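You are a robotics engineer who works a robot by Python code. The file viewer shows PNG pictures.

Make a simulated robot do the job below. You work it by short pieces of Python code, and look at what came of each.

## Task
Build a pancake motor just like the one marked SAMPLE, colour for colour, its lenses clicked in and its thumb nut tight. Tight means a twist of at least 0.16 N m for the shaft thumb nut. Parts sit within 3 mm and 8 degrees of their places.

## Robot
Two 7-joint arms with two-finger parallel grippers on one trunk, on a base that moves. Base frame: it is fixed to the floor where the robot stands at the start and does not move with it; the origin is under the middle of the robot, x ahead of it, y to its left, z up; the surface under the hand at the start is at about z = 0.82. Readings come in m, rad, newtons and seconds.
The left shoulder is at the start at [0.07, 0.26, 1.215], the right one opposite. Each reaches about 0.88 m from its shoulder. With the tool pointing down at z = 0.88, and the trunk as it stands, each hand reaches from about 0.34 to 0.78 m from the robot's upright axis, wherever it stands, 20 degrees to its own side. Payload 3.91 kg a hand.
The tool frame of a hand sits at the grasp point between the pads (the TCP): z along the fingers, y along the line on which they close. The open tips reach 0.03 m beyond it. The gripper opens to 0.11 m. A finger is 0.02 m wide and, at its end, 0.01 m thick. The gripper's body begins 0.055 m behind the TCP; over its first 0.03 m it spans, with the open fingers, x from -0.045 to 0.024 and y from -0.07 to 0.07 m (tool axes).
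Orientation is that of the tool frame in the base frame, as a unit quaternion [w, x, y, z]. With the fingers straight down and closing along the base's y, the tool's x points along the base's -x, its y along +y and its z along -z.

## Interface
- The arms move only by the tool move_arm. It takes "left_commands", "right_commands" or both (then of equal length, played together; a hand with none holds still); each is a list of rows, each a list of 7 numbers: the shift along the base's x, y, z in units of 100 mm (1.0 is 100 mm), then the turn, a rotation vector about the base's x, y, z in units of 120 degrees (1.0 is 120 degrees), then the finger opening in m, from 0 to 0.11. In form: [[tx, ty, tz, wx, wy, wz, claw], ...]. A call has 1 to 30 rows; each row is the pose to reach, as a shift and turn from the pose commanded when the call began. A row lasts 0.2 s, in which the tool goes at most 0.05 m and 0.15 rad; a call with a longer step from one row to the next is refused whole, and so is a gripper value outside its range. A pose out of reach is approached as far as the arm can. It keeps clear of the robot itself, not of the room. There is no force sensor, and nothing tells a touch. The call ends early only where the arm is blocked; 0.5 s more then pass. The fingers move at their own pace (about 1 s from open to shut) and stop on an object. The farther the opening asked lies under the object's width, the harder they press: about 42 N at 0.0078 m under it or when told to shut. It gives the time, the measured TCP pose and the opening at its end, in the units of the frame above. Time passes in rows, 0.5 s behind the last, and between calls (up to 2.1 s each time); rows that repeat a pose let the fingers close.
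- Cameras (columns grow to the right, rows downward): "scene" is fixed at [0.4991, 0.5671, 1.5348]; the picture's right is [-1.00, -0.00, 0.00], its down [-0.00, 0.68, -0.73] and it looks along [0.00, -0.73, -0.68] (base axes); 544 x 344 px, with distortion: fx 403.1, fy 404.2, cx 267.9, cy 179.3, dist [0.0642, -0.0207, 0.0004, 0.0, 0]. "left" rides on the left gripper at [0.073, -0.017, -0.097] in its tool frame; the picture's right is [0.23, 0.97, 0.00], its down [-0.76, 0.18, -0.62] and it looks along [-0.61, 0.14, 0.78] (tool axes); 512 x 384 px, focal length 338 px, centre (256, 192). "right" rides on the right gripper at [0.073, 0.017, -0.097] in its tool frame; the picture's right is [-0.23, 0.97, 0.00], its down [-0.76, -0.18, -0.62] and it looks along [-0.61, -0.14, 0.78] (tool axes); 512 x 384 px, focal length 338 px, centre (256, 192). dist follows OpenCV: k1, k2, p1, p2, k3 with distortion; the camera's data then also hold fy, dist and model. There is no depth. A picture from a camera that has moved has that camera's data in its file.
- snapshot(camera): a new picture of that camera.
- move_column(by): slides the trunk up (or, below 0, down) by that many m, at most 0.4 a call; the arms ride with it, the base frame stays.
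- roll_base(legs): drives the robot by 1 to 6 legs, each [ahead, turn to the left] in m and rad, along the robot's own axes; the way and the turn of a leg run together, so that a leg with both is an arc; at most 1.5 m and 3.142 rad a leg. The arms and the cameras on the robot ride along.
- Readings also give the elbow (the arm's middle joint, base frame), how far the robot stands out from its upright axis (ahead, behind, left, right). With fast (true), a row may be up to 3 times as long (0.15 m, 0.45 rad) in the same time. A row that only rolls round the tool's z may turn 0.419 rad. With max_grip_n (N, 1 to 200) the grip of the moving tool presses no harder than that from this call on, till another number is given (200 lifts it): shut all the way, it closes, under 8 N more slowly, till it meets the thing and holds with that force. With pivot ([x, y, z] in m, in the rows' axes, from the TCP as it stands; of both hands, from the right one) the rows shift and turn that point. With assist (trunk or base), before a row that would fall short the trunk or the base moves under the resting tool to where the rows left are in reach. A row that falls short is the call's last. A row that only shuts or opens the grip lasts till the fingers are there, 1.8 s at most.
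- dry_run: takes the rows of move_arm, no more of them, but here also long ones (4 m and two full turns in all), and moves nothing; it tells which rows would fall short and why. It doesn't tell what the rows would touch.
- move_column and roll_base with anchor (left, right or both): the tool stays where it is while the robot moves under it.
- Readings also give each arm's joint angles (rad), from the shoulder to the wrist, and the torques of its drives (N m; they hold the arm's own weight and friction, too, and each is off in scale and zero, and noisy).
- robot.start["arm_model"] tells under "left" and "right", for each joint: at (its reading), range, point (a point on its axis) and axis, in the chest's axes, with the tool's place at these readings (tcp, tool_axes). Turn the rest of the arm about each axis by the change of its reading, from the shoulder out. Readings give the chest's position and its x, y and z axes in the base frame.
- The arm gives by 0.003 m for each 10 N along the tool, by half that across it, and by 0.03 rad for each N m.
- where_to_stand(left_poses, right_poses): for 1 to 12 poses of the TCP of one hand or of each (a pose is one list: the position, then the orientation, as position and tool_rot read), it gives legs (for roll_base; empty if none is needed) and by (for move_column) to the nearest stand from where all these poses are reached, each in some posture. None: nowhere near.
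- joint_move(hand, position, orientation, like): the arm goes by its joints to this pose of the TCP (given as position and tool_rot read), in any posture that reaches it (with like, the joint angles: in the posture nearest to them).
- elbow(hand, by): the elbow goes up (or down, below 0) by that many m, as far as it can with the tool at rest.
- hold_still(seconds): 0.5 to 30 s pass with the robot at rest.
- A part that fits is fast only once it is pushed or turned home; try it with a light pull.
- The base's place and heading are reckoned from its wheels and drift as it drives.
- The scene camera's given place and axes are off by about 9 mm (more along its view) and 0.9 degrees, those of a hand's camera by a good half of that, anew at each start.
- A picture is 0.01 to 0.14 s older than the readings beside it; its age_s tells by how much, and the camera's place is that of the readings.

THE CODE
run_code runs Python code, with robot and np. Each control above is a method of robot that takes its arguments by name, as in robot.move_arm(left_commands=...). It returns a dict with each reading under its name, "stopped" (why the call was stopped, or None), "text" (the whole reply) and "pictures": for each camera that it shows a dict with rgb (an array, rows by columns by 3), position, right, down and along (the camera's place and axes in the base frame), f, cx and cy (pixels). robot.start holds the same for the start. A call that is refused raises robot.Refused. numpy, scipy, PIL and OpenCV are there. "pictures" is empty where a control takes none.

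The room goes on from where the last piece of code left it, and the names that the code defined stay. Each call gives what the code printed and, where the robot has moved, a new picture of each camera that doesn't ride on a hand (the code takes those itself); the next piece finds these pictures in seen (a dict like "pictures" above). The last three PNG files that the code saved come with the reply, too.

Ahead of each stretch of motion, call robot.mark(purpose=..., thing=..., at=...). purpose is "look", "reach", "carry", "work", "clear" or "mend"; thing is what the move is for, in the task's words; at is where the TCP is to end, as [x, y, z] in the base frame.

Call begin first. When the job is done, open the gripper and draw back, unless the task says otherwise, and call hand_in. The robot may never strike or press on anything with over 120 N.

Request:
begin()

```text
The code runs in /workdir/runs/start0.
t: 0.0
left_position: [0.3151, 0.0254, 1.1151]
left_tool_rot: [0.0, -0.001, 1.0, 0.0]
left_finger_gap: 0.1099
left_joint angles: [2.157, 0.068, -1.524, 2.262, -1.232, 0.494, -2.417]
left_joint torques: [14.77, 2.2, 4.55, -1.67, 0.17, -0.22, 0.06]
left_elbow: [0.3844, 0.2525, 1.4264]
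right_position: [0.429, -0.2987, 1.1886]
right_tool_rot: [0.0, 0.001, 1.0, 0.001]
right_finger_gap: 0.1102
right_joint angles: [-0.433, 2.56, 0.707, 2.093, -1.051, 0.721, 2.864]
right_joint torques: [14.57, 6.71, 5.52, -5.6, 0.02, -0.39, 0.05]
right_elbow: [0.225, -0.4548, 1.5016]
trunk travel left (down, up): [-0.725, 0.215]
robot x, y, heading: [0.0006, 0.0007, -0.004]
stands out: [0.48, 0.284, 0.327, 0.531]
chest position: [0.0002, -0.0004, 1.2146]
chest axes: [[1.0, 0.0, -0.0001], [0.0, 1.0, 0.0001], [0.0001, -0.0001, 1.0]]
at 0 s; pictures: scene
```

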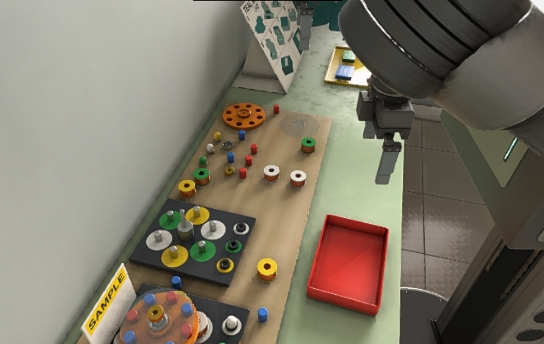

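```python
import numpy as np, cv2
from PIL import Image
print(robot.start.keys())
print(robot.start['arm_model'])
def save(p,name,s=2):
    im=Image.fromarray(p['rgb']); im=im.resize((im.width*s,im.height*s),Image.LANCZOS); im.save(name)
for c in ['scene','left','right']:
    r=robot.snapshot(camera=c)
    p=r['pictures'][c]
    print(c,{k:v for k,v in p.items() if k!='rgb'})
    save(p,c+'.png',3 if c=='scene' else 2)
```

```text
dict_keys(['stopped', 'text', 't', 'left_position', 'left_tool_rot', 'left_finger_gap', 'left_joint angles', 'left_joint torques', 'left_elbow', 'right_position', 'right_tool_rot', 'right_finger_gap', 'right_joint angles', 'right_joint torques', 'right_elbow', 'trunk travel left (down, up)', 'robot x, y, heading', 'stands out', 'chest position', 'chest axes', 'pictures', 'arm_model'])
{'left': {'at': [2.15793, 0.06877, -1.52315, 2.26282, -1.23185, 0.4948, -2.41658], 'range': [[-1.15192, 2.96706], [-0.40143, 2.56563], [-2.56563, 2.56563], [0.03491, 2.51327], [-1.46608, 1.46608], [-2.00713, 2.00713], [-3.00197, 3.00197]], 'point': [[0.0698, 0.1879, 0.0001], [0.0698, 0.2603, 0.0], [0.1641, 0.2681, 0.0628], [0.385, 0.2554, 0.2116], [0.288, 0.0491, 0.1584], [0.3156, 0.0247, 0.0902], [0.3156, 0.0247, 0.0352]], 'axis': [[0.0, -1.0, 0.0001], [-0.5541, 0.0001, 0.8325], [-0.8305, -0.0687, -0.5527], [0.5561, -0.0477, -0.8297], [-0.6591, 0.5829, -0.4752], [0.6624, 0.7491, 0.0002], [-0.0005, 0.0002, 1.0]], 'slides': [False, False, False, False, False, False, False], 'tcp': [0.3157, 0.0247, -0.0998], 'tool_axes': [[-1.0, -0.001, -0.0005], [-0.001, 1.0, -0.0002], [0.0005, -0.0002, -1.0]]}, 'right': {'at': [-0.43319, 2.56005, 0.70721, 2.09282, -1.04999, 0.72047, 2.86478], 'range': [[-1.15192, 2.96706], [-0.40143, 2.56563], [-2.56563, 2.56563], [0.03491, 2.51327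], [-1.46608, 1.46608], [-2.00713, 2.00713], [-3.00197, 3.00197]], 'point': [[0.0698, -0.1876, 0.0001], [0.0698, -0.26, 0.0001], [0.1096, -0.3223, 0.0862], [0.2285, -0.451, 0.2873], [0.3793, -0.2846, 0.221], [0.4285, -0.2986, 0.1627], [0.4286, -0.2986, 0.1077]], 'axis': [[0.0, -1.0, 0.0001], [-0.9077, 0.0001, 0.4196], [0.3506, -0.5493, 0.7585], [-0.4144, 0.6353, 0.6516], [0.7227, -0.2055, 0.66], [0.2736, 0.9618, -0.0002], [0.0002, -0.0002, -1.0]], 'slides': [False, False, False, False, False, False, False], 'tcp': [0.4286, -0.2987, -0.0273], 'tool_axes': [[-1.0, 0.0004, -0.0002], [0.0004, 1.0, -0.0002], [0.0002, -0.0002, -1.0]]}}
scene {'position': array([0.4991, 0.5671, 1.5348]), 'right': array([-1.    , -0.0025,  0.    ]), 'down': array([-0.0017,  0.682 , -0.7313]), 'along': array([ 0.0018, -0.7313, -0.682 ]), 'f': 403.1, 'cx': 267.9, 'cy': 179.3, 'fy': 404.2, 'dist': array([ 0.0642, -0.0207,  0.0004,  0.    ,  0.    ]), 'model': 'radial', 'age_s': 0.052}
left {'position': array([0.2428, 0.008 , 1.2117]), 'right': array([-2.282e-01,  9.736e-01, -5.000e-04]), 'down': array([0.7609, 0.1786, 0.6238]), 'along': array([ 0.6073,  0.142 , -0.7816]), 'f': 337.7, 'cx': 256.0, 'cy': 192.0, 'age_s': 0.035}
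right {'position': array([ 0.3566, -0.2813,  1.2838]), 'right': array([ 0.2276,  0.9738, -0.0015]), 'down': array([ 0.7618, -0.1771,  0.6232]), 'along': array([ 0.6066, -0.143 , -0.7821]), 'f': 337.7, 'cx': 256.0, 'cy': 192.0, 'age_s': 0.038}
at 0 s; pictures: scene.png, left.png, right.png
```

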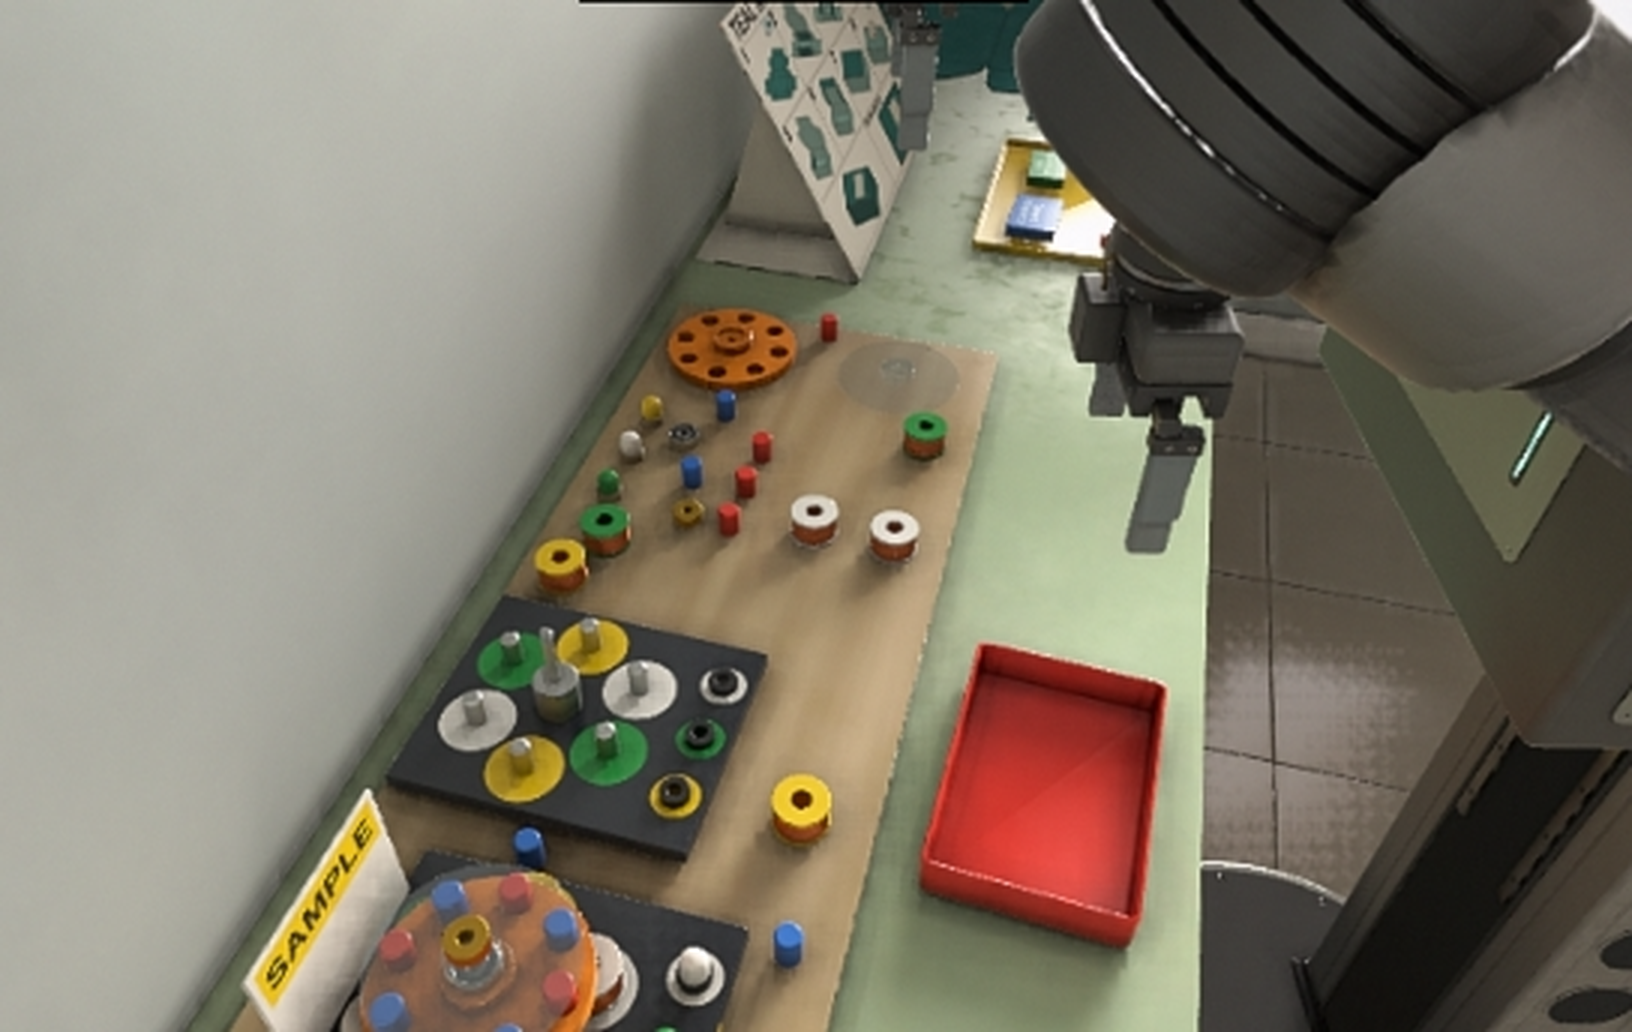

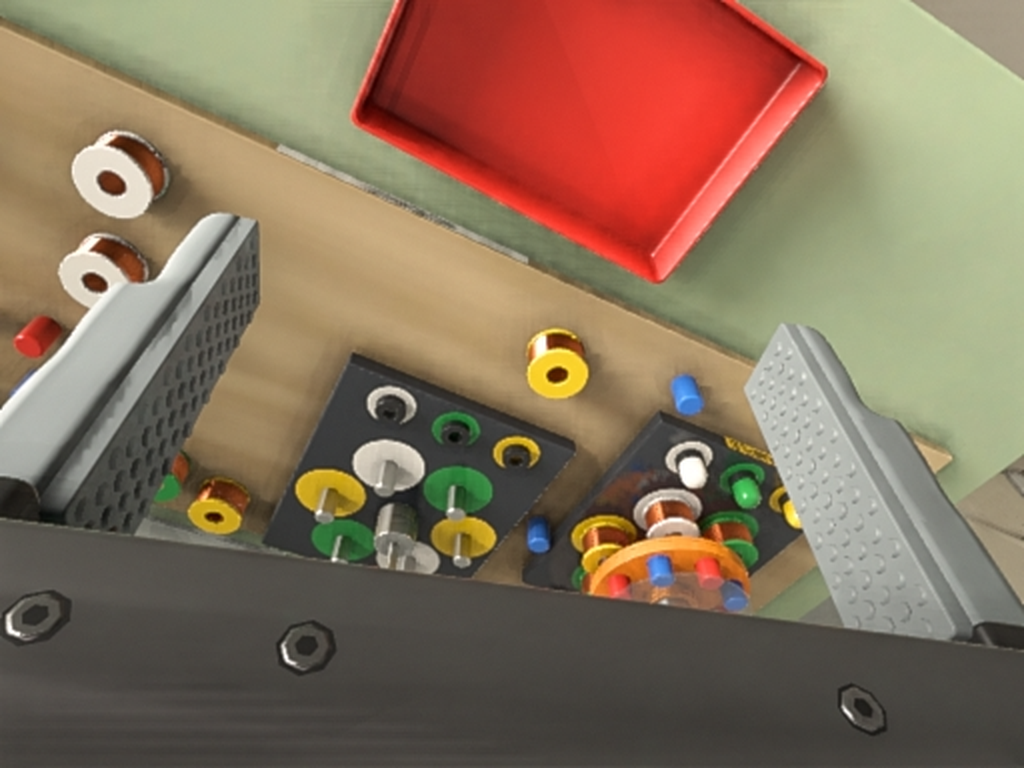

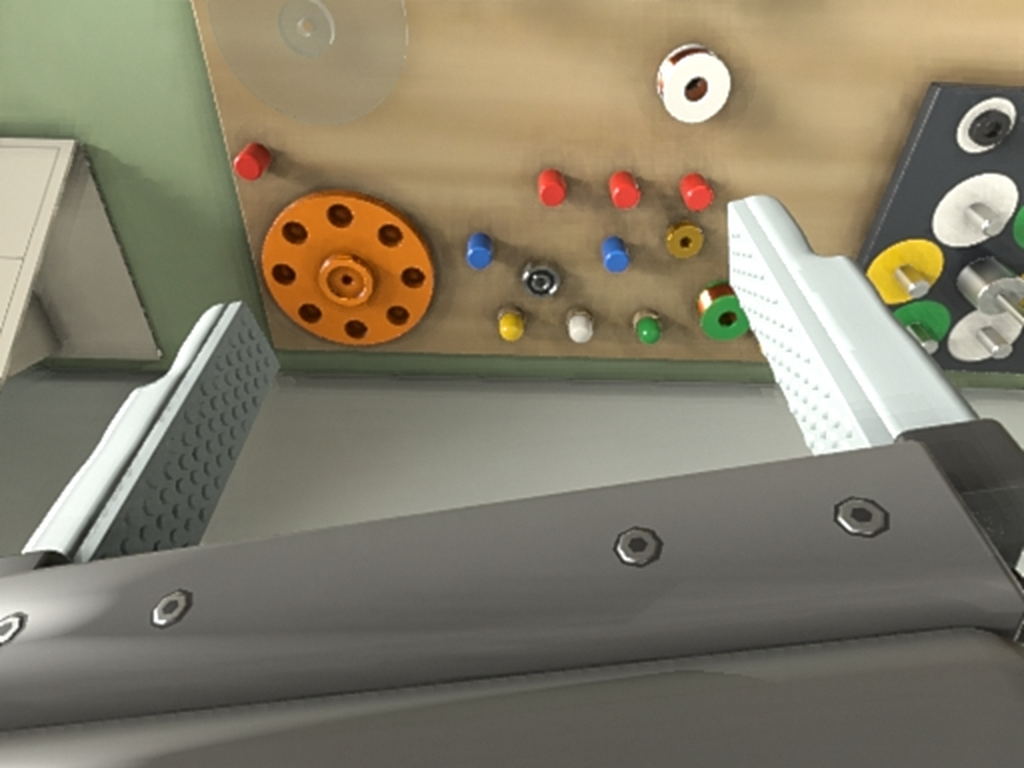

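```python
P0={}
for c in ['scene','left','right']:
    P0[c]=robot.snapshot(camera=c)['pictures'][c]
def crop(p,box,name,s=6):
    rgb=p['rgb'] if isinstance(p,dict) else p
    im=Image.fromarray(rgb).crop(box); im=im.resize((im.width*s,im.height*s),Image.BICUBIC); im.save(name)
crop(P0['scene'],(70,190,300,344),'a.png',6)
crop(P0['scene'],(170,90,340,210),'b.png',8)
crop(P0['right'],(100,0,400,190),'c.png',5)
```

```text
at 0 s; pictures: a.png, b.png, c.png
```

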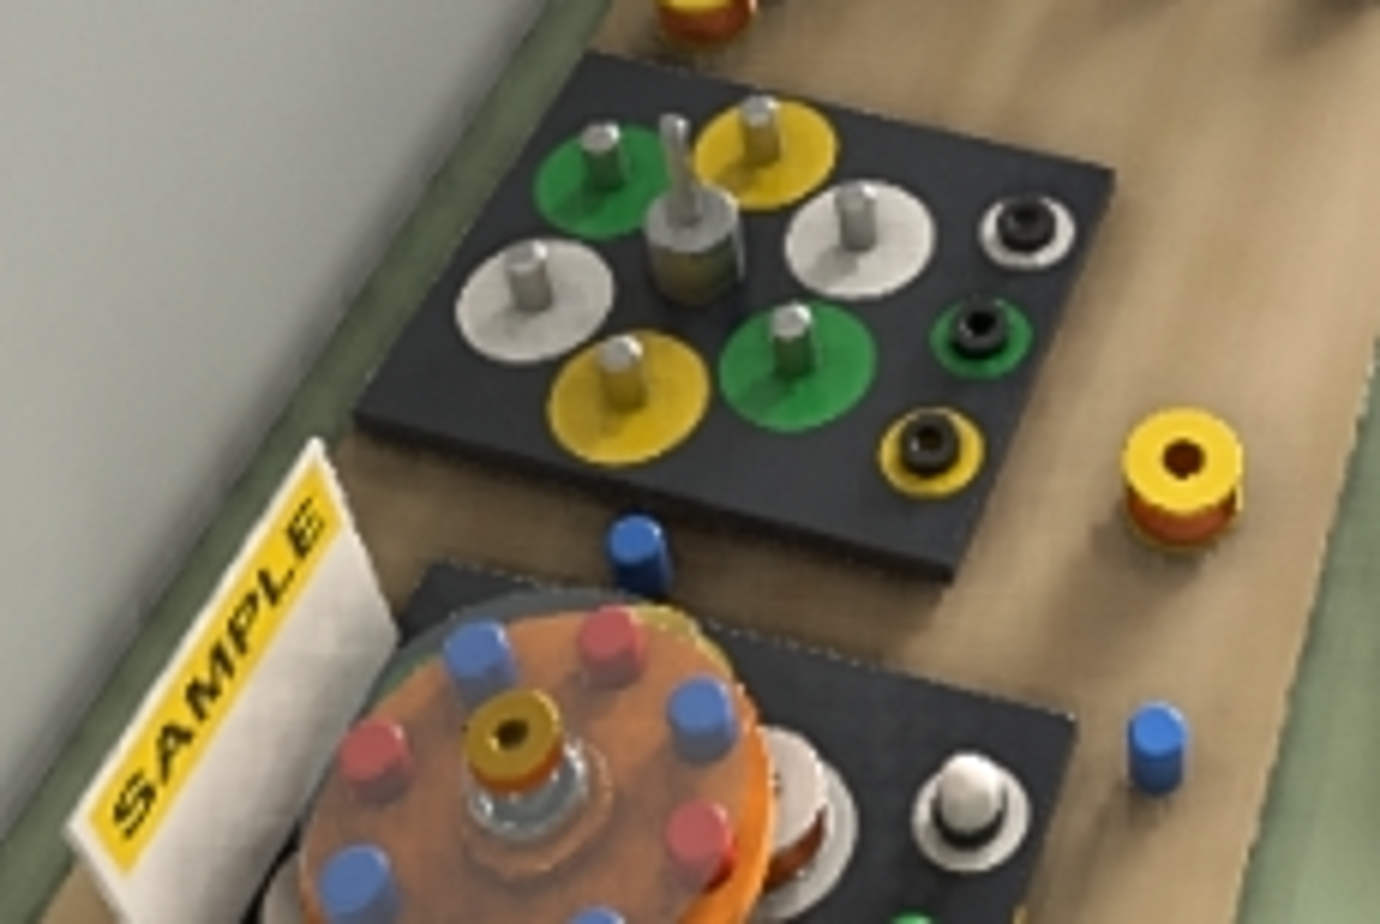

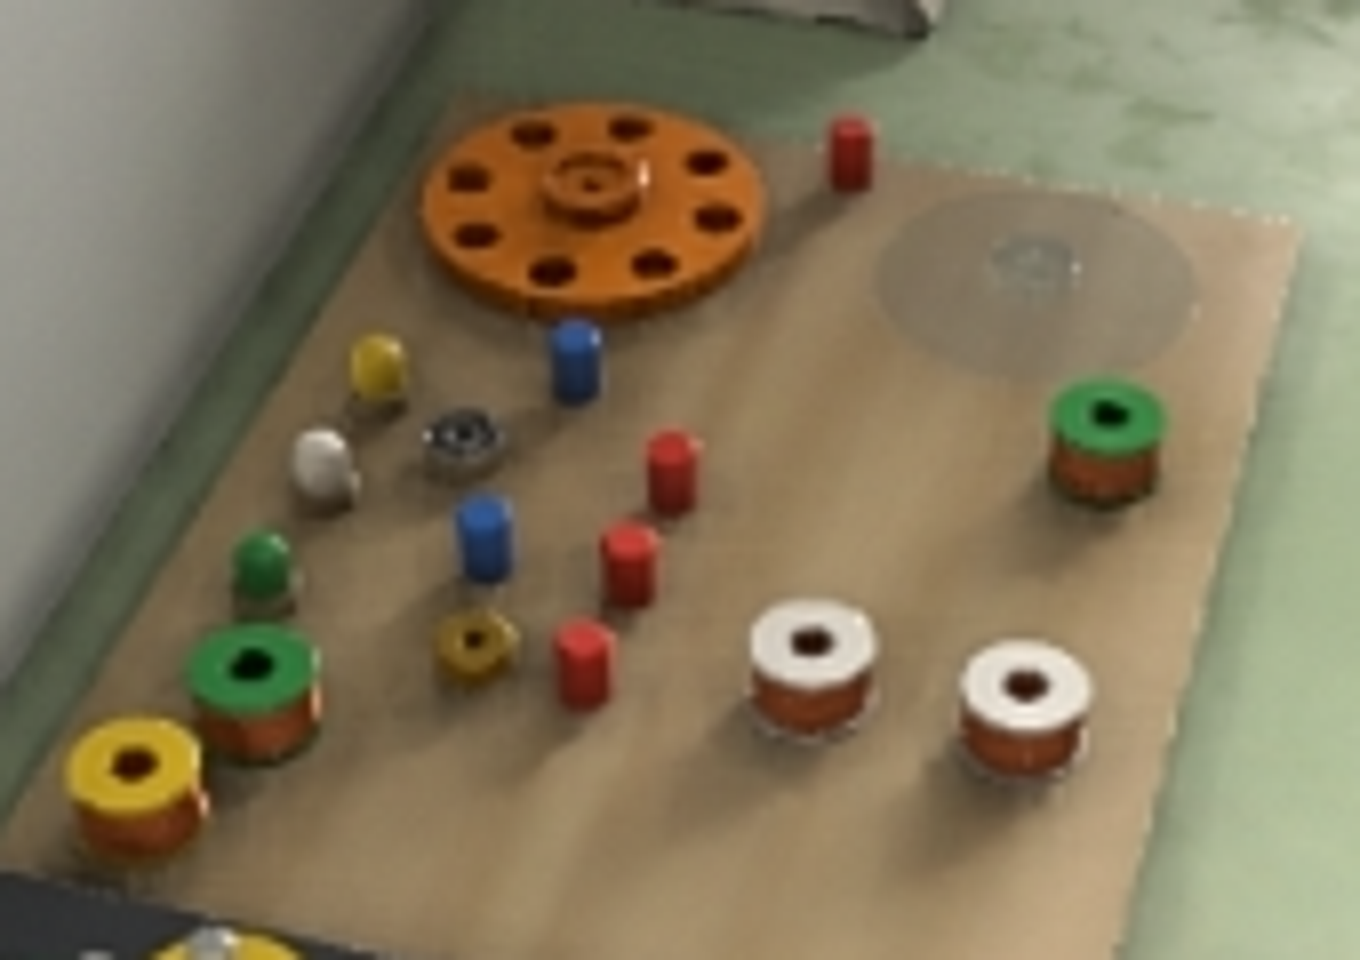

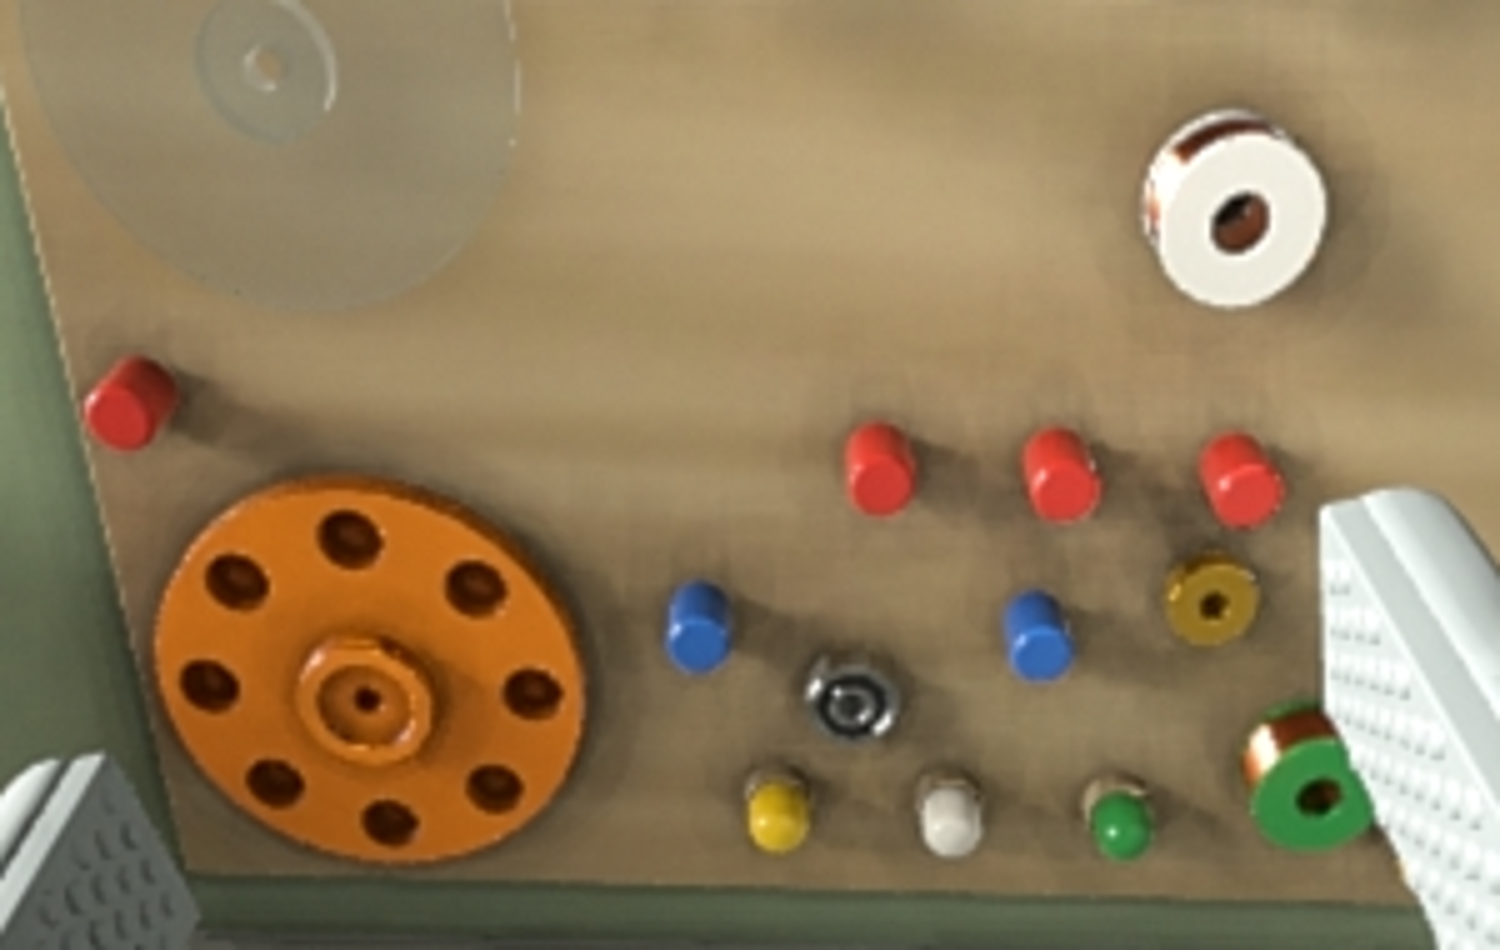

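```python
def ray(p,u,v):
    if 'dist' in p:
        K=np.array([[p['f'],0,p['cx']],[0,p['fy'],p['cy']],[0,0,1]])
        x,y=cv2.undistortPoints(np.array([[[u,v]]],float),K,np.array(p['dist']))[0,0]
    else:
        x=(u-p['cx'])/p['f']; y=(v-p['cy'])/p['f']
    d=np.array(p['along'])+x*np.array(p['right'])+y*np.array(p['down'])
    return np.array(p['position']),d/np.linalg.norm(d)
def onz(p,u,v,z):
    o,d=ray(p,u,v); return o+d*(z-o[2])/d[2]
def tri(obs):
    A=np.zeros((3,3));b=np.zeros(3)
    rs=[ray(*o) for o in obs]
    for o,d in rs:
        M=np.eye(3)-np.outer(d,d);A+=M;b+=M@o
    X=np.linalg.solve(A,b)
    return X,[np.linalg.norm(np.cross(X-o,d)) for o,d in rs]
def proj(p,X):
    q=np.array(X)-p['position']; x=q@p['right']/(q@p['along']); y=q@p['down']/(q@p['along'])
    if 'dist' in p:
        k1,k2,p1,p2,k3=p['dist']; r2=x*x+y*y; s=1+k1*r2+k2*r2*r2
        x,y=x*s+2*p1*x*y, y*s+p1*(r2+2*y*y)
        return np.array([p['cx']+p['f']*x,p['cy']+p['fy']*y])
    return np.array([p['cx']+p['f']*x,p['cy']+p['f']*y])
np.set_printoptions(precision=4,suppress=True,linewidth=160)
S,L,R=P0['scene'],P0['left'],P0['right']
b=lambda x,y:(S,170+x/8,90+y/8)
a=lambda x,y:(S,70+x/6,190+y/6)
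c=lambda x,y:(R,100+x/5,y/5)
l=lambda x,y:(L,x/2,y/2)
r=lambda x,y:(R,x/2,y/2)
T={'red4':[b(851,128),c(121,419)],'red3':[b(673,445),c(880,486)],'red2':[b(630,537),c(1063,493)],'red1':[b(585,635),c(1250,498),l(30,343)],
'blue1':[b(576,335),c(697,645)],'blue2':[b(484,510),c(1040,655)],'bear':[b(464,432),c(853,706)],'nut':[b(474,640),c(1213,604)],
'rotorhub':[b(592,175),c(364,705)],'cover':[b(1033,262),c(265,68)],'coilW1':[b(812,642),c(1240,221),l(95,282)],'coilW2':[b(1027,685),l(111,182)],
'coilG1':[b(252,665),c(1319,795)],'coilY1':[b(135,764),l(214,516)],'coilY2':[a(1183,459),l(557,374)],'blue3':[a(637,537),l(538,543)],'blue4':[a(1158,725),l(688,404)],
'lensY':[b(378,355),c(778,823)],'lensW':[b(322,450),c(950,828)],'lensG':[b(262,550),c(1122,833)],
'sockW':[a(1025,215),l(391,410),r(990,127)],'sockG':[a(981,320),l(455,435)],'sockY':[a(931,437),l(516,458)],
'postW':[a(857,195),l(385,490)],'postY':[a(759,107),l(323,517),r(919,289)],'postG':[a(791,318),l(457,515)],'postY2':[a(622,350),l(462,562)]}
for k,o in T.items():
    X,e=tri(o);print(k,X,np.array(e))
print('coilG2',onz(*b(1110,413),0.84))
for pt in [a(590,52),a(1115,172),a(952,565),a(355,410),a(673,120),a(693,215)]: print(onz(*pt,0.83))
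```

```text
red4 [ 0.4755 -0.4833  0.8591] [0.0005 0.0005]
red3 [ 0.5389 -0.2972  0.8537] [0.0002 0.0002]
red2 [ 0.552  -0.2499  0.8527] [0.0005 0.0005]
red1 [ 0.5588 -0.2133  0.8578] [0.0131 0.0111 0.0209]
blue1 [ 0.5739 -0.3569  0.8549] [0.0008 0.0008]
blue2 [ 0.6    -0.2627  0.8529] [0.0006 0.0006]
bear [ 0.6114 -0.3192  0.8411] [0.001 0.001]
nut [ 0.6009 -0.2115  0.8412] [0. 0.]
rotorhub [ 0.572  -0.4568  0.8545] [0.0018 0.0018]
cover [ 0.4097 -0.4185  0.8437] [0.0003 0.0003]
coilW1 [ 0.4953 -0.195   0.8544] [0.0035 0.0053 0.0074]
coilW2 [ 0.4265 -0.1664  0.8647] [0.0012 0.0012]
coilG1 [ 0.6674 -0.1867  0.8519] [0.001 0.001]
coilY1 [ 0.6933 -0.1255  0.8664] [0.0015 0.0015]
coilY2 [0.5012 0.0983 0.8609] [0.0007 0.0007]
blue3 [0.675  0.1294 0.8613] [0.0023 0.0023]
blue4 [0.5077 0.1925 0.8594] [0.0016 0.0016]
lensY [ 0.6424 -0.3496  0.8504] [0.0021 0.0021]
lensW [ 0.657  -0.2981  0.8489] [0.0018 0.0018]
lensG [ 0.6713 -0.2462  0.8483] [0.0017 0.0017]
sockW [ 0.5621 -0.0123  0.85  ] [0.0036 0.0088 0.007 ]
sockG [0.5712 0.0422 0.861 ] [0.0016 0.0016]
sockY [0.5847 0.0898 0.8598] [0.0016 0.0016]
postW [0.6173 0.0011 0.8801] [0.001 0.001]
postY [ 0.6632 -0.0495  0.8692] [0.0034 0.0094 0.0076]
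postG [0.6335 0.0561 0.8798] [0.0017 0.0017]
postY2 [0.6878 0.0699 0.8805] [0.0018 0.0018]
coilG2 [ 0.3868 -0.3327  0.84  ]
[ 0.7427 -0.1193  0.83  ]
[ 0.5286 -0.0551  0.83  ]
[0.5786 0.1179 0.83  ]
[0.7921 0.055  0.83  ]
[ 0.7033 -0.0821  0.83  ]
[ 0.688  -0.0334  0.83  ]
at 0 s; pictures: none, as the robot has not moved
```

```python
s3=lambda x,y:(S,x/3,y/3)
for n,pt in dict(edge1=(1212,420),edge2=(1200,1030),wall1=(735,180),wall2=(450,590),wall3=(165,1030),mat1=(997,352),mat2=(828,1030),mat3=(680,305),sign1=(368,790),stand=(860,280),tray=(1130,945),tray2=(922,890)).items():
    print(n,onz(*s3(*pt),0.825))
from scipy.spatial.transform import Rotation as Rot
def Rdown(yaw):  # yaw deg about base z
    return Rot.from_euler('z',yaw,degrees=True)*Rot.from_quat([0,1,0,0])
def q_wxyz(R_): q=R_.as_quat(); return [q[3],q[0],q[1],q[2]]
def R_from(q): return Rot.from_quat([q[1],q[2],q[3],q[0]])
def pose(p,yaw): return list(map(float,p))+list(map(float,q_wxyz(Rdown(yaw))))
for yaw in [-15,0,30]:
    ps=[pose(p,yaw) for p in [(0.72,-0.05,0.87),(0.73,0.02,0.87),(0.69,0.07,0.87),(0.675,0.13,0.86),(0.508,0.19,0.86),(0.475,-0.483,0.86),(0.387,-0.33,0.86),(0.64,-0.35,0.86),(0.68,0,0.98)]]
    print(yaw,robot.where_to_stand(right_poses=ps)['text'])
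ps=[pose(p,-15) for p in [(0.72,-0.05,0.87),(0.73,0.02,0.87),(0.69,0.07,0.87),(0.675,0.13,0.86),(0.508,0.19,0.86)]]
print(robot.where_to_stand(left_poses=ps))
```

```text
edge1 [ 0.1123 -0.3593  0.825 ]
edge2 [0.2648 0.2321 0.825 ]
wall1 [ 0.5884 -0.8477  0.825 ]
wall2 [ 0.7903 -0.131   0.825 ]
wall3 [0.8767 0.2313 0.825 ]
mat1 [ 0.3033 -0.4735  0.825 ]
mat2 [0.4854 0.2344 0.825 ]
mat3 [ 0.6355 -0.5615  0.825 ]
sign1 [0.8044 0.0639 0.825 ]
stand [ 0.4395 -0.6131  0.825 ]
tray [0.2952 0.179  0.825 ]
tray2 [0.4229 0.1421 0.825 ]
-15 legs: [[0.0, 0.785], [0.1061, 0.0], [0.0, -0.262]]
by: 0.1
0 legs: [[0.0, 0.785], [0.1061, 0.0], [0.0, -0.524]]
by: 0.0
30 legs: [[0.0, 1.107], [0.1677, 0.0], [0.0, -0.845]]
by: 0.0
{'stopped': None, 'text': 'legs: [[0.0, -0.785], [0.1061, 0.0], [0.0, 0.524]]\nby: -0.1', 'legs': [[0.0, -0.785], [0.1061, 0.0], [0.0, 0.524]], 'by': -0.1, 'pictures': {}}
at 0 s; pictures: scene
```

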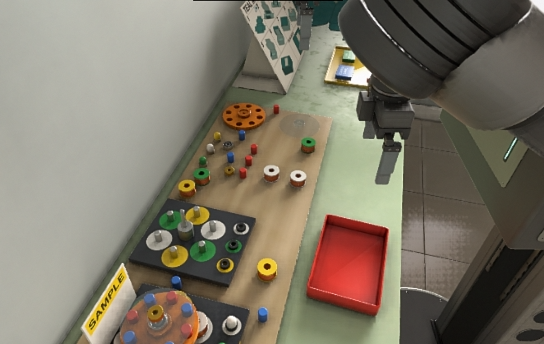

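```python
from scipy.optimize import least_squares
AM=robot.start['arm_model']
def fk(hand,q,full=False):
    m=AM[hand]; Rm=np.eye(3); t=np.zeros(3); pts=[]
    for i in range(7):
        ax=np.array(m['axis'][i]); ax=ax/np.linalg.norm(ax); p=np.array(m['point'][i])
        pts.append(Rm@p+t)
        Ri=cv2.Rodrigues(ax*(q[i]-m['at'][i]))[0]
        t=Rm@(p-Ri@p)+t; Rm=Rm@Ri
    P=Rm@np.array(m['tcp'])+t; A=Rm@np.array(m['tool_axes']).T
    return (P,A,np.array(pts)) if full else (P,A)
def ik(hand,p,Rt,q0,margin=0.08):
    rg=np.array(AM[hand]['range']); lo=rg[:,0]+margin; hi=rg[:,1]-margin
    def f(q):
        P,A=fk(hand,q); return np.r_[(P-p)*10,cv2.Rodrigues(A@Rt.T)[0].ravel(),1e-3*(q-q0)]
    s=least_squares(f,np.clip(q0,lo+1e-4,hi-1e-4),bounds=(lo,hi),max_nfev=60)
    return s.x,np.linalg.norm(s.fun[:6])
qR=np.array(robot.start['right_joint angles']);qL=np.array(robot.start['left_joint angles'])
print(np.linalg.norm(np.diff(np.array(AM['right']['point']),axis=0),axis=1))
pts=dict(far=(0.73,0.02,0.87),blue3=(0.675,0.13,0.86),blue4=(0.508,0.19,0.86),red4=(0.475,-0.483,0.86),coilG2=(0.387,-0.33,0.86),cover=(0.41,-0.42,0.86),lensY=(0.64,-0.35,0.86),nut=(0.68,0,0.95),coilW2=(0.427,-0.166,0.86))
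for dx in [0.08,0.12]:
  print('dx',dx)
  for k,p in pts.items():
    out=''
    for yaw in [-105,-60,-15,30,75]:
        q,e=ik('right',np.array(p)-[dx,0,1.2146],Rdown(yaw).as_matrix(),qR)
        out+=f' {yaw}:{e:.2f}({q[6]:.1f})'
    print(k,out,q)
```

```text
[0.0724 0.1135 0.2667 0.2341 0.0776 0.055 ]
dx 0.08
far  -105:3.07(2.9) -60:2.74(2.9) -15:2.59(2.9) 30:2.58(2.3) 75:2.58(1.5) [-1.0719  2.4856  0.6846  2.0413 -0.1206 -0.0619  1.5296]
blue3  -105:3.65(2.9) -60:3.37(2.9) -15:3.23(2.9) 30:3.22(2.4) 75:3.22(1.6) [-1.0719  2.4856  0.7503  2.1612 -0.1032 -0.0765  1.6206]
blue4  -105:3.81(2.9) -60:3.54(2.9) -15:3.39(2.9) 30:3.37(2.5) 75:3.37(1.8) [-1.0719  2.4856  0.7856  2.3807 -0.1011 -0.0952  1.7548]
red4  -105:0.77(2.9) -60:0.33(2.9) -15:0.00(2.6) 30:0.00(1.8) 75:0.00(1.0) [-1.0416  2.1081  0.3564  1.9807 -0.7865 -0.025   1.033 ]
coilG2  -105:0.82(2.9) -60:0.53(2.9) -15:0.16(2.9) 30:0.15(2.2) 75:0.15(1.4) [-1.0719  2.4856  0.1294  2.4333 -0.3457 -0.3416  1.4409]
cover  -105:0.70(2.9) -60:0.44(2.9) -15:0.00(2.8) 30:0.00(2.1) 75:0.00(1.3) [-0.9985  2.2977  0.1069  2.2874 -0.533  -0.2517  1.2695]
lensY  -105:1.48(2.9) -60:0.89(2.9) -15:0.51(2.9) 30:0.51(2.1) 75:0.51(1.3) [-1.0719  2.4856  0.2912  1.8412 -0.2753  0.0519  1.3008]
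nut  -105:2.49(2.9) -60:2.08(2.9) -15:1.86(2.9) 30:1.84(2.4) 75:1.84(1.6) [-1.0719  2.4856  0.781   2.0728 -0.1837 -0.0425  1.5982]
coilW2  -105:1.70(2.9) -60:1.19(2.9) -15:0.89(2.9) 30:0.87(2.3) 75:0.87(1.5) [-1.0719  2.4856  0.3863  2.4268 -0.218  -0.1879  1.5398]
dx 0.12
far  -105:2.95(2.9) -60:2.61(2.9) -15:2.45(2.9) 30:2.44(2.3) 75:2.44(1.6) [-1.0719  2.4856  0.6803  2.0923 -0.1264 -0.067   1.5523]
blue3  -105:3.56(2.9) -60:3.27(2.9) -15:3.13(2.9) 30:3.11(2.4) 75:3.11(1.6) [-1.0719  2.4856  0.7477  2.2099 -0.1061 -0.081   1.6441]
blue4  -105:3.80(2.9) -60:3.52(2.9) -15:3.36(2.9) 30:3.34(2.6) 75:3.34(1.8) [-1.0719  2.4856  0.7836  2.4293 -0.1022 -0.0987  1.7798]
red4  -105:0.77(2.9) -60:0.30(2.9) -15:0.00(2.6) 30:0.00(1.8) 75:0.00(1.1) [-0.9258  2.1159  0.1423  2.1004 -0.6752 -0.0937  1.0516]
coilG2  -105:0.84(2.9) -60:0.53(2.9) -15:0.25(2.9) 30:0.25(2.2) 75:0.25(1.4) [-1.0719  2.4856  0.0336  2.4333 -0.2615 -0.2318  1.3743]
cover  -105:0.68(2.9) -60:0.41(2.9) -15:0.00(2.8) 30:0.00(2.0) 75:0.00(1.2) [-0.9765  2.2746  0.0029  2.3877 -0.477  -0.3629  1.242 ]
lensY  -105:1.37(2.9) -60:0.81(2.9) -15:0.37(2.9) 30:0.37(2.1) 75:0.37(1.3) [-1.0719  2.4856  0.2868  1.9093 -0.325   0.0359  1.3213]
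nut  -105:2.40(2.9) -60:1.98(2.9) -15:1.74(2.9) 30:1.72(2.4) 75:1.72(1.6) [-1.0719  2.4856  0.7836  2.1317 -0.1964 -0.0483  1.6318]
coilW2  -105:0.50(2.4) -60:1.22(2.9) -15:0.92(2.9) 30:0.90(2.3) 75:0.90(1.5) [-1.0719  2.4856  0.3479  2.4333 -0.202  -0.087   1.5403]
at 0 s; pictures: none, as the robot has not moved
```

```python
rng=np.random.default_rng(0)
def ikc(hand,p,Rt,q0,w=0.02):
    rg=np.array(AM[hand]['range']); lo=rg[:,0]; hi=rg[:,1]; mid=(lo+hi)/2; hw=(hi-lo)/2
    def f(q):
        P,A=fk(hand,q); return np.r_[(P-p)*10,cv2.Rodrigues(A@Rt.T)[0].ravel(),w*((q-mid)/hw)**3]
    s=least_squares(f,np.clip(q0,lo+1e-3,hi-1e-3),bounds=(lo,hi),max_nfev=40)
    return s.x,np.linalg.norm(s.fun[:6]),np.min(np.minimum(s.x-lo,hi-s.x))
import time
t0=time.time()
seeds=[np.array(x,float) for x in [[0.8,0.8,-0.8,1.5,0,0,0],[0.8,0.8,0.8,1.5,0,0,0],[1.5,0.5,1.5,1.5,0,0,2],[1.5,0.5,-1.5,1.5,0,0,-2]]]
for k in ['far','blue4','red4','coilG2']:
    p=pts[k]
    for sd in seeds:
        q,e,m=ikc('right',np.array(p)-[0.1,0,1.2146],Rdown(-15).as_matrix(),sd)
        print(k,q,round(e,3),round(m,2),fk('right',q,True)[2][3]+[0.1,0,1.2146])
print(time.time()-t0)
```

```text
far [ 0.8653 -0.3628 -0.3363  0.9122  0.1322 -1.8334  0.6225] 0.0 0.04 [ 0.4554 -0.1162  1.01  ]
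far [ 0.8653 -0.3628 -0.3364  0.9122  0.1324 -1.8334  0.6224] 0.0 0.04 [ 0.4554 -0.1162  1.01  ]
far [ 1.2778 -0.4014  2.5656  0.0349 -1.4661  2.0071  2.3327] 1.433 0.0 [ 0.5021 -0.1277  1.0874]
far [ 1.675  -0.3512 -2.5656  0.8077 -0.7335  0.7121 -3.002 ] 0.018 0.0 [ 0.5201 -0.114   1.2253]
blue4 [ 0.5666 -0.4014 -1.1764  1.4384  0.7343 -1.9807  0.7944] 0.206 0.0 [ 0.3609 -0.0859  0.9367]
blue4 [ 0.5666 -0.4014 -1.1764  1.4384  0.7343 -1.9807  0.7944] 0.206 0.0 [ 0.3609 -0.0859  0.9367]
blue4 [ 0.9989 -0.4014  2.5656  0.4988  1.4661 -0.6271  3.002 ] 2.021 0.0 [ 0.4542 -0.1277  1.0008]
blue4 [ 1.3256 -0.4014 -1.5833  1.1712 -1.4199 -0.2439 -2.911 ] 0.145 0.0 [ 0.4959 -0.0836  1.1328]
red4 [ 1.563   1.2987 -1.9146  2.0112 -1.2511 -0.1488  2.5212] 0.001 0.21 [ 0.2995 -0.6166  1.2033]
red4 [ 0.0901  0.0693  0.6241  2.2067  0.0049 -2.0071 -0.3693] 0.33 0.0 [ 0.2288 -0.3043  0.8423]
red4 [ 1.7884  0.0835  2.2194  2.0354  0.8786 -0.0783  2.9567] 0.001 0.05 [ 0.54   -0.3162  1.2775]
red4 [ 1.8965  0.9113 -2.5656  2.2007 -1.1598 -0.433  -3.002 ] 0.452 0.0 [ 0.4104 -0.5487  1.2686]
coilG2 [ 1.8558  0.9648 -2.5656  2.4957 -0.8031 -0.4386  3.002 ] 0.138 0.0 [ 0.3972 -0.5614  1.2544]
coilG2 [-0.0611 -0.4014  0.6959  2.5133 -0.4307 -2.0071 -0.144 ] 0.408 0.0 [ 0.1719 -0.1305  0.8578]
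coilG2 [ 1.843  -0.0821  2.5656  2.5133  0.6704 -0.5017  2.9394] 0.007 0.0 [ 0.5414 -0.2458  1.2915]
coilG2 [ 1.8409  0.7926 -2.5656  2.5133 -0.8787 -0.4621 -3.002 ] 0.019 0.0 [ 0.4443 -0.5176  1.2638]
1.0101373195648193
at 0 s; pictures: none, as the robot has not moved
```

```python
def ikfree(hand,p,q0,w=0.02):
    rg=np.array(AM[hand]['range']); lo=rg[:6,0]; hi=rg[:6,1]; mid=(lo+hi)/2; hw=(hi-lo)/2
    def f(q):
        P,A=fk(hand,np.r_[q,0]); return np.r_[(P-p)*10,A[:,2]-[0,0,-1],w*((q-mid)/hw)**3]
    s=least_squares(f,np.clip(q0[:6],lo+1e-3,hi-1e-3),bounds=(lo,hi),max_nfev=40)
    P,A,pp=fk(hand,np.r_[s.x,0],True)
    yaw=np.degrees(np.arctan2(-A[1,0],-A[0,0]))
    return s.x,np.linalg.norm(s.fun[:6]),np.min(np.minimum(s.x-lo,hi-s.x)),yaw,pp[3]
def fams(hand,p,chest,n=25):
    rg=np.array(AM[hand]['range']);out=[]
    for i in range(n):
        q,e,m,yaw,el=ikfree(hand,np.array(p)-chest,rng.uniform(rg[:,0],rg[:,1]))
        if e<0.01 and not any(np.abs(q-o[0]).max()<0.3 for o in out): out.append((q,m,yaw,el+chest))
    return out
pts['ctr']=(0.67,0.01,0.87)
for hand in ['right','left']:
  for k in ['far','ctr','blue3','blue4','red4','coilG2','lensY','coilW2']:
    for q,m,yaw,el in fams(hand,pts[k],np.array([0.1,0,1.2146])):
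        print(hand,k,q.round(2),'margin %.2f yaw@q7=0 %.0f'%(m,yaw),el.round(2))
```

```text
right far [ 1.59 -0.37 -2.42  0.62 -1.    0.68] margin 0.03 yaw@q7=0 158 [ 0.52 -0.1   1.2 ]
right far [ 1.43 -0.4   2.43  0.13  1.2   0.86] margin 0.00 yaw@q7=0 -88 [ 0.52 -0.13  1.14]
right far [ 1.13 -0.32 -0.14  0.42 -1.15 -1.58] margin 0.08 yaw@q7=0 86 [ 0.51 -0.14  1.09]
right far [ 0.87 -0.36 -0.34  0.91  0.13 -1.83] margin 0.04 yaw@q7=0 21 [ 0.46 -0.12  1.01]
right ctr [ 1.62 -0.16 -2.07  1.09 -1.14  0.27] margin 0.24 yaw@q7=0 164 [ 0.54 -0.17  1.22]
right red4 [-0.97  2.14  0.19  2.04 -0.68 -0.05] margin 0.19 yaw@q7=0 136 [ 0.36 -0.57  1.31]
right red4 [ 1.73  0.05  2.14  2.03  0.98 -0.09] margin 0.42 yaw@q7=0 155 [ 0.54 -0.3   1.26]
right red4 [ 1.58  1.3  -1.94  2.01 -1.24 -0.15] margin 0.22 yaw@q7=0 130 [ 0.3  -0.62  1.2 ]
right lensY [ 1.65  0.71 -2.06  1.59 -1.13  0.05] margin 0.33 yaw@q7=0 140 [ 0.47 -0.49  1.22]
right lensY [ 1.75 -0.26  2.26  1.62  0.92  0.14] margin 0.14 yaw@q7=0 -167 [ 0.54 -0.18  1.26]
right coilW2 [ 1.67  0.28 -2.17  2.39 -1.09 -0.33] margin 0.12 yaw@q7=0 -156 [ 0.54 -0.34  1.24]
left far [ 0.84 -0.29 -0.41  1.01  0.38 -1.9 ] margin 0.11 yaw@q7=0 -7 [0.46 0.14 0.99]
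left far [ 1.44 -0.4   1.85  0.1   1.41  0.31] margin 0.00 yaw@q7=0 75 [0.53 0.14 1.16]
left far [ 1.17 -0.25 -0.17  0.38 -1.4  -1.51] margin 0.06 yaw@q7=0 -97 [0.52 0.16 1.1 ]
left far [ 1.59 -0.23 -2.2   0.73 -1.13  0.47] margin 0.17 yaw@q7=0 -151 [0.53 0.15 1.2 ]
left ctr [ 1.63 -0.11 -2.06  1.16 -1.13  0.25] margin 0.30 yaw@q7=0 -165 [0.54 0.19 1.22]
left blue3 [ 1.64  0.19 -2.07  1.37 -1.11  0.15] margin 0.36 yaw@q7=0 -159 [0.55 0.3  1.22]
left blue4 [ 1.67  0.44 -2.11  2.14 -1.1  -0.18] margin 0.36 yaw@q7=0 176 [0.52 0.4  1.24]
at 0 s; pictures: none, as the robot has not moved
```

```python
for u,v in [(300,372),(500,378),(750,385),(1000,395)]:
    X=onz(R,u/2,v/2,0.82);print(X,X[:2]@[0.967,-0.256])
F=np.array([1.63,0.2,-2.07,1.4,-1.13,0.15])
pts.update(coilY2=(0.501,0.098,0.87),postY2=(0.69,0.07,0.88),sockY=(0.585,0.09,0.88),rotor=(0.572,-0.457,0.88),coilY1=(0.693,-0.125,0.87),hi=(0.68,0.05,0.99))
def scan(hand,keys,bx,by,th,dz=0,ret=False):
    Rz=Rot.from_euler('z',th,degrees=True).as_matrix();out={}
    for k in keys:
        p=Rz.T@(np.array(pts[k])-[bx,by,1.2146+dz])
        q,e,m,yaw,el=ikfree(hand,p,F)
        out[k]=(round(m,2) if e<0.01 else -round(e,2), round((yaw+th)%360-172))
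    return out
keys=['far','hi','postY2','sockY','coilY2','blue3','blue4','red4','coilG2','cover','coilW2','lensY','coilY1']
for bx,by,th,dz in [(0.08,0,10,0),(0.08,0.01,15,0),(0.06,0.02,20,0),(0.075,0.075,15,0),(0.075,0.075,25,0),(0.1,0.1,15,0),(0.05,0.05,25,0),(0.1,0.15,10,0),(0.1,0.1,20,0.05)]:
    o=scan('right',keys,bx,by,th,dz)
    print((bx,by,th,dz),' '.join(f'{k}:{v[0]}/{v[1]}' for k,v in o.items()))
```

```text
[ 0.6618 -0.542   0.82  ] 0.7787000192316437
[ 0.7074 -0.3748  0.82  ] 0.7800379426768913
[ 0.7648 -0.1627  0.82  ] 0.7811760379190223
[0.8267 0.0533 0.82  ] 0.7857242176675154
(0.08, 0, 10, 0) far:0.32/-16 hi:0.35/2 postY2:0.29/-7 sockY:0.33/16 coilY2:0.28/32 blue3:0.09/-7 blue4:0.05/23 red4:0.2/-45 coilG2:-0.1/-5 cover:0.14/-27 coilW2:0.03/36 lensY:0.3/-32 coilY1:0.35/-12
(0.08, 0.01, 15, 0) far:0.34/-11 hi:0.35/6 postY2:0.34/-1 sockY:0.38/21 coilY2:0.38/36 blue3:0.3/-2 blue4:0.18/29 red4:0.45/-47 coilG2:-0.14/-12 cover:0.14/-34 coilW2:-0.05/32 lensY:0.27/-33 coilY1:0.34/-10
(0.06, 0.02, 20, 0) far:0.34/-11 hi:0.34/5 postY2:0.35/-1 sockY:0.38/21 coilY2:0.39/37 blue3:0.34/0 blue4:0.32/31 red4:0.5/-51 coilG2:-0.04/-28 cover:0.19/-40 coilW2:-0.07/27 lensY:0.24/-38 coilY1:0.33/-12
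(0.075, 0.075, 15, 0) far:0.34/-13 hi:0.35/3 postY2:0.35/-2 sockY:0.38/19 coilY2:0.39/36 blue3:0.35/0 blue4:0.34/32 red4:0.56/-59 coilG2:0.04/-27 cover:0.31/-49 coilW2:-0.06/16 lensY:0.25/-46 coilY1:0.33/-17
(0.075, 0.075, 25, 0) far:0.33/-7 hi:0.31/9 postY2:0.35/4 sockY:0.36/26 coilY2:0.34/44 blue3:0.36/8 blue4:0.38/41 red4:0.58/-62 coilG2:0.04/-42 cover:0.31/-56 coilW2:-0.22/7 lensY:0.2/-48 coilY1:0.28/-15
(0.1, 0.1, 15, 0) far:0.35/-9 hi:0.35/7 postY2:0.36/2 sockY:0.38/24 coilY2:0.38/41 blue3:0.36/5 blue4:0.38/38 red4:0.65/-62 coilG2:0.05/-38 cover:0.33/-55 coilW2:-0.16/8 lensY:0.22/-48 coilY1:0.32/-16
(0.05, 0.05, 25, 0) far:0.33/-11 hi:0.32/5 postY2:0.34/0 sockY:0.37/22 coilY2:0.38/39 blue3:0.35/3 blue4:0.38/35 red4:0.59/-55 coilG2:0.03/-31 cover:0.28/-49 coilW2:-0.12/15 lensY:0.2/-46 coilY1:0.3/-16
(0.1, 0.15, 10, 0) far:0.35/-16 hi:0.35/1 postY2:0.36/-4 sockY:0.38/18 coilY2:0.35/35 blue3:0.36/0 blue4:0.38/35 red4:0.48/-72 coilG2:0.19/-45 cover:0.49/-62 coilW2:-0.04/0 lensY:0.25/-57 coilY1:0.32/-24
(0.1, 0.1, 20, 0.05) far:0.36/-10 hi:0.34/9 postY2:0.36/1 sockY:0.37/23 coilY2:0.37/40 blue3:0.37/5 blue4:0.37/38 red4:0.72/-66 coilG2:0.16/-48 cover:0.42/-60 coilW2:-0.03/5 lensY:0.33/-52 coilY1:0.33/-19
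at 0 s; pictures: none, as the robot has not moved
```

```python
pts.update(W2h=(0.427,-0.166,0.95),G2h=(0.387,-0.33,0.95))
keys=['far','hi','postY2','sockY','coilY2','blue3','blue4','red4','coilG2','G2h','coilW2','W2h','lensY','coilY1']
for bx,by,th,dz in [(0.03,0.0,20,0.0),(0.03,0.0,20,0.1),(0.05,0.01,20,0.1),(0.05,0.01,20,0.15),(0.08,0.01,18,0.15),(0.08,0.01,18,0.2),(0.05,0.01,25,0.15),(0.075,0.075,15,0.1),(0.075,0.075,15,0.15)]:
    o=scan('right',keys,bx,by,th,dz)
    print((bx,by,th,dz),' '.join(f'{k}:{v[0]}/{v[1]}' for k,v in o.items()))
```

```text
(0.03, 0.0, 20, 0.0) far:0.32/-19 hi:0.33/-1 postY2:0.33/-8 sockY:0.37/15 coilY2:0.38/31 blue3:0.32/-9 blue4:0.29/24 red4:0.5/-48 coilG2:-0.03/-8 G2h:-0.25/-5 coilW2:0.04/30 W2h:-0.12/29 lensY:0.26/-38 coilY1:0.33/-16
(0.03, 0.0, 20, 0.1) far:0.36/-25 hi:0.34/-5 postY2:0.34/-20 sockY:0.36/5 coilY2:0.37/20 blue3:0.11/-6 blue4:0.27/12 red4:0.68/-53 coilG2:0.24/-23 G2h:0.0/-7 coilW2:0.29/15 W2h:0.06/29 lensY:0.4/-45 coilY1:0.37/-25
(0.05, 0.01, 20, 0.1) far:0.34/-25 hi:0.35/0 postY2:0.34/-14 sockY:0.37/9 coilY2:0.37/24 blue3:0.32/-16 blue4:0.29/17 red4:0.69/-53 coilG2:0.21/-26 G2h:-0.05/-14 coilW2:0.24/17 W2h:0.0/31 lensY:0.4/-44 coilY1:0.38/-22
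(0.05, 0.01, 20, 0.15) far:0.43/-28 hi:0.35/-4 postY2:0.35/-23 sockY:0.37/2 coilY2:0.36/17 blue3:0.16/-8 blue4:0.28/7 red4:0.81/-57 coilG2:0.36/-35 G2h:0.1/-18 coilW2:0.38/6 W2h:0.12/25 lensY:0.47/-49 coilY1:0.4/-28
(0.08, 0.01, 18, 0.15) far:0.36/-29 hi:0.36/1 postY2:0.35/-17 sockY:0.36/6 coilY2:0.35/21 blue3:0.23/-17 blue4:0.23/10 red4:0.75/-57 coilG2:0.32/-35 G2h:0.04/-16 coilW2:0.34/11 W2h:0.07/32 lensY:0.47/-46 coilY1:0.4/-24
(0.08, 0.01, 18, 0.2) far:0.36/-24 hi:0.36/-4 postY2:0.38/-29 sockY:0.36/-4 coilY2:0.35/10 blue3:-0.02/-2 blue4:0.22/-7 red4:0.87/-61 coilG2:0.47/-42 G2h:0.19/-27 coilW2:0.43/-4 W2h:0.22/21 lensY:0.53/-52 coilY1:0.43/-32
(0.05, 0.01, 25, 0.15) far:0.37/-28 hi:0.36/0 postY2:0.37/-16 sockY:0.38/6 coilY2:0.38/21 blue3:0.36/-21 blue4:0.34/13 red4:0.79/-53 coilG2:0.34/-38 G2h:0.09/-25 coilW2:0.34/6 W2h:0.06/26 lensY:0.51/-48 coilY1:0.41/-26
(0.075, 0.075, 15, 0.1) far:0.35/-23 hi:0.36/0 postY2:0.36/-12 sockY:0.37/10 coilY2:0.37/25 blue3:0.34/-12 blue4:0.34/21 red4:0.75/-63 coilG2:0.28/-40 G2h:0.06/-28 coilW2:0.21/5 W2h:-0.03/16 lensY:0.4/-52 coilY1:0.38/-26
(0.075, 0.075, 15, 0.15) far:0.36/-33 hi:0.36/-4 postY2:0.36/-20 sockY:0.38/3 coilY2:0.37/18 blue3:0.34/-24 blue4:0.33/12 red4:0.79/-66 coilG2:0.42/-47 G2h:0.18/-35 coilW2:0.37/-6 W2h:0.09/13 lensY:0.47/-57 coilY1:0.41/-32
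at 0 s; pictures: none, as the robot has not moved
```

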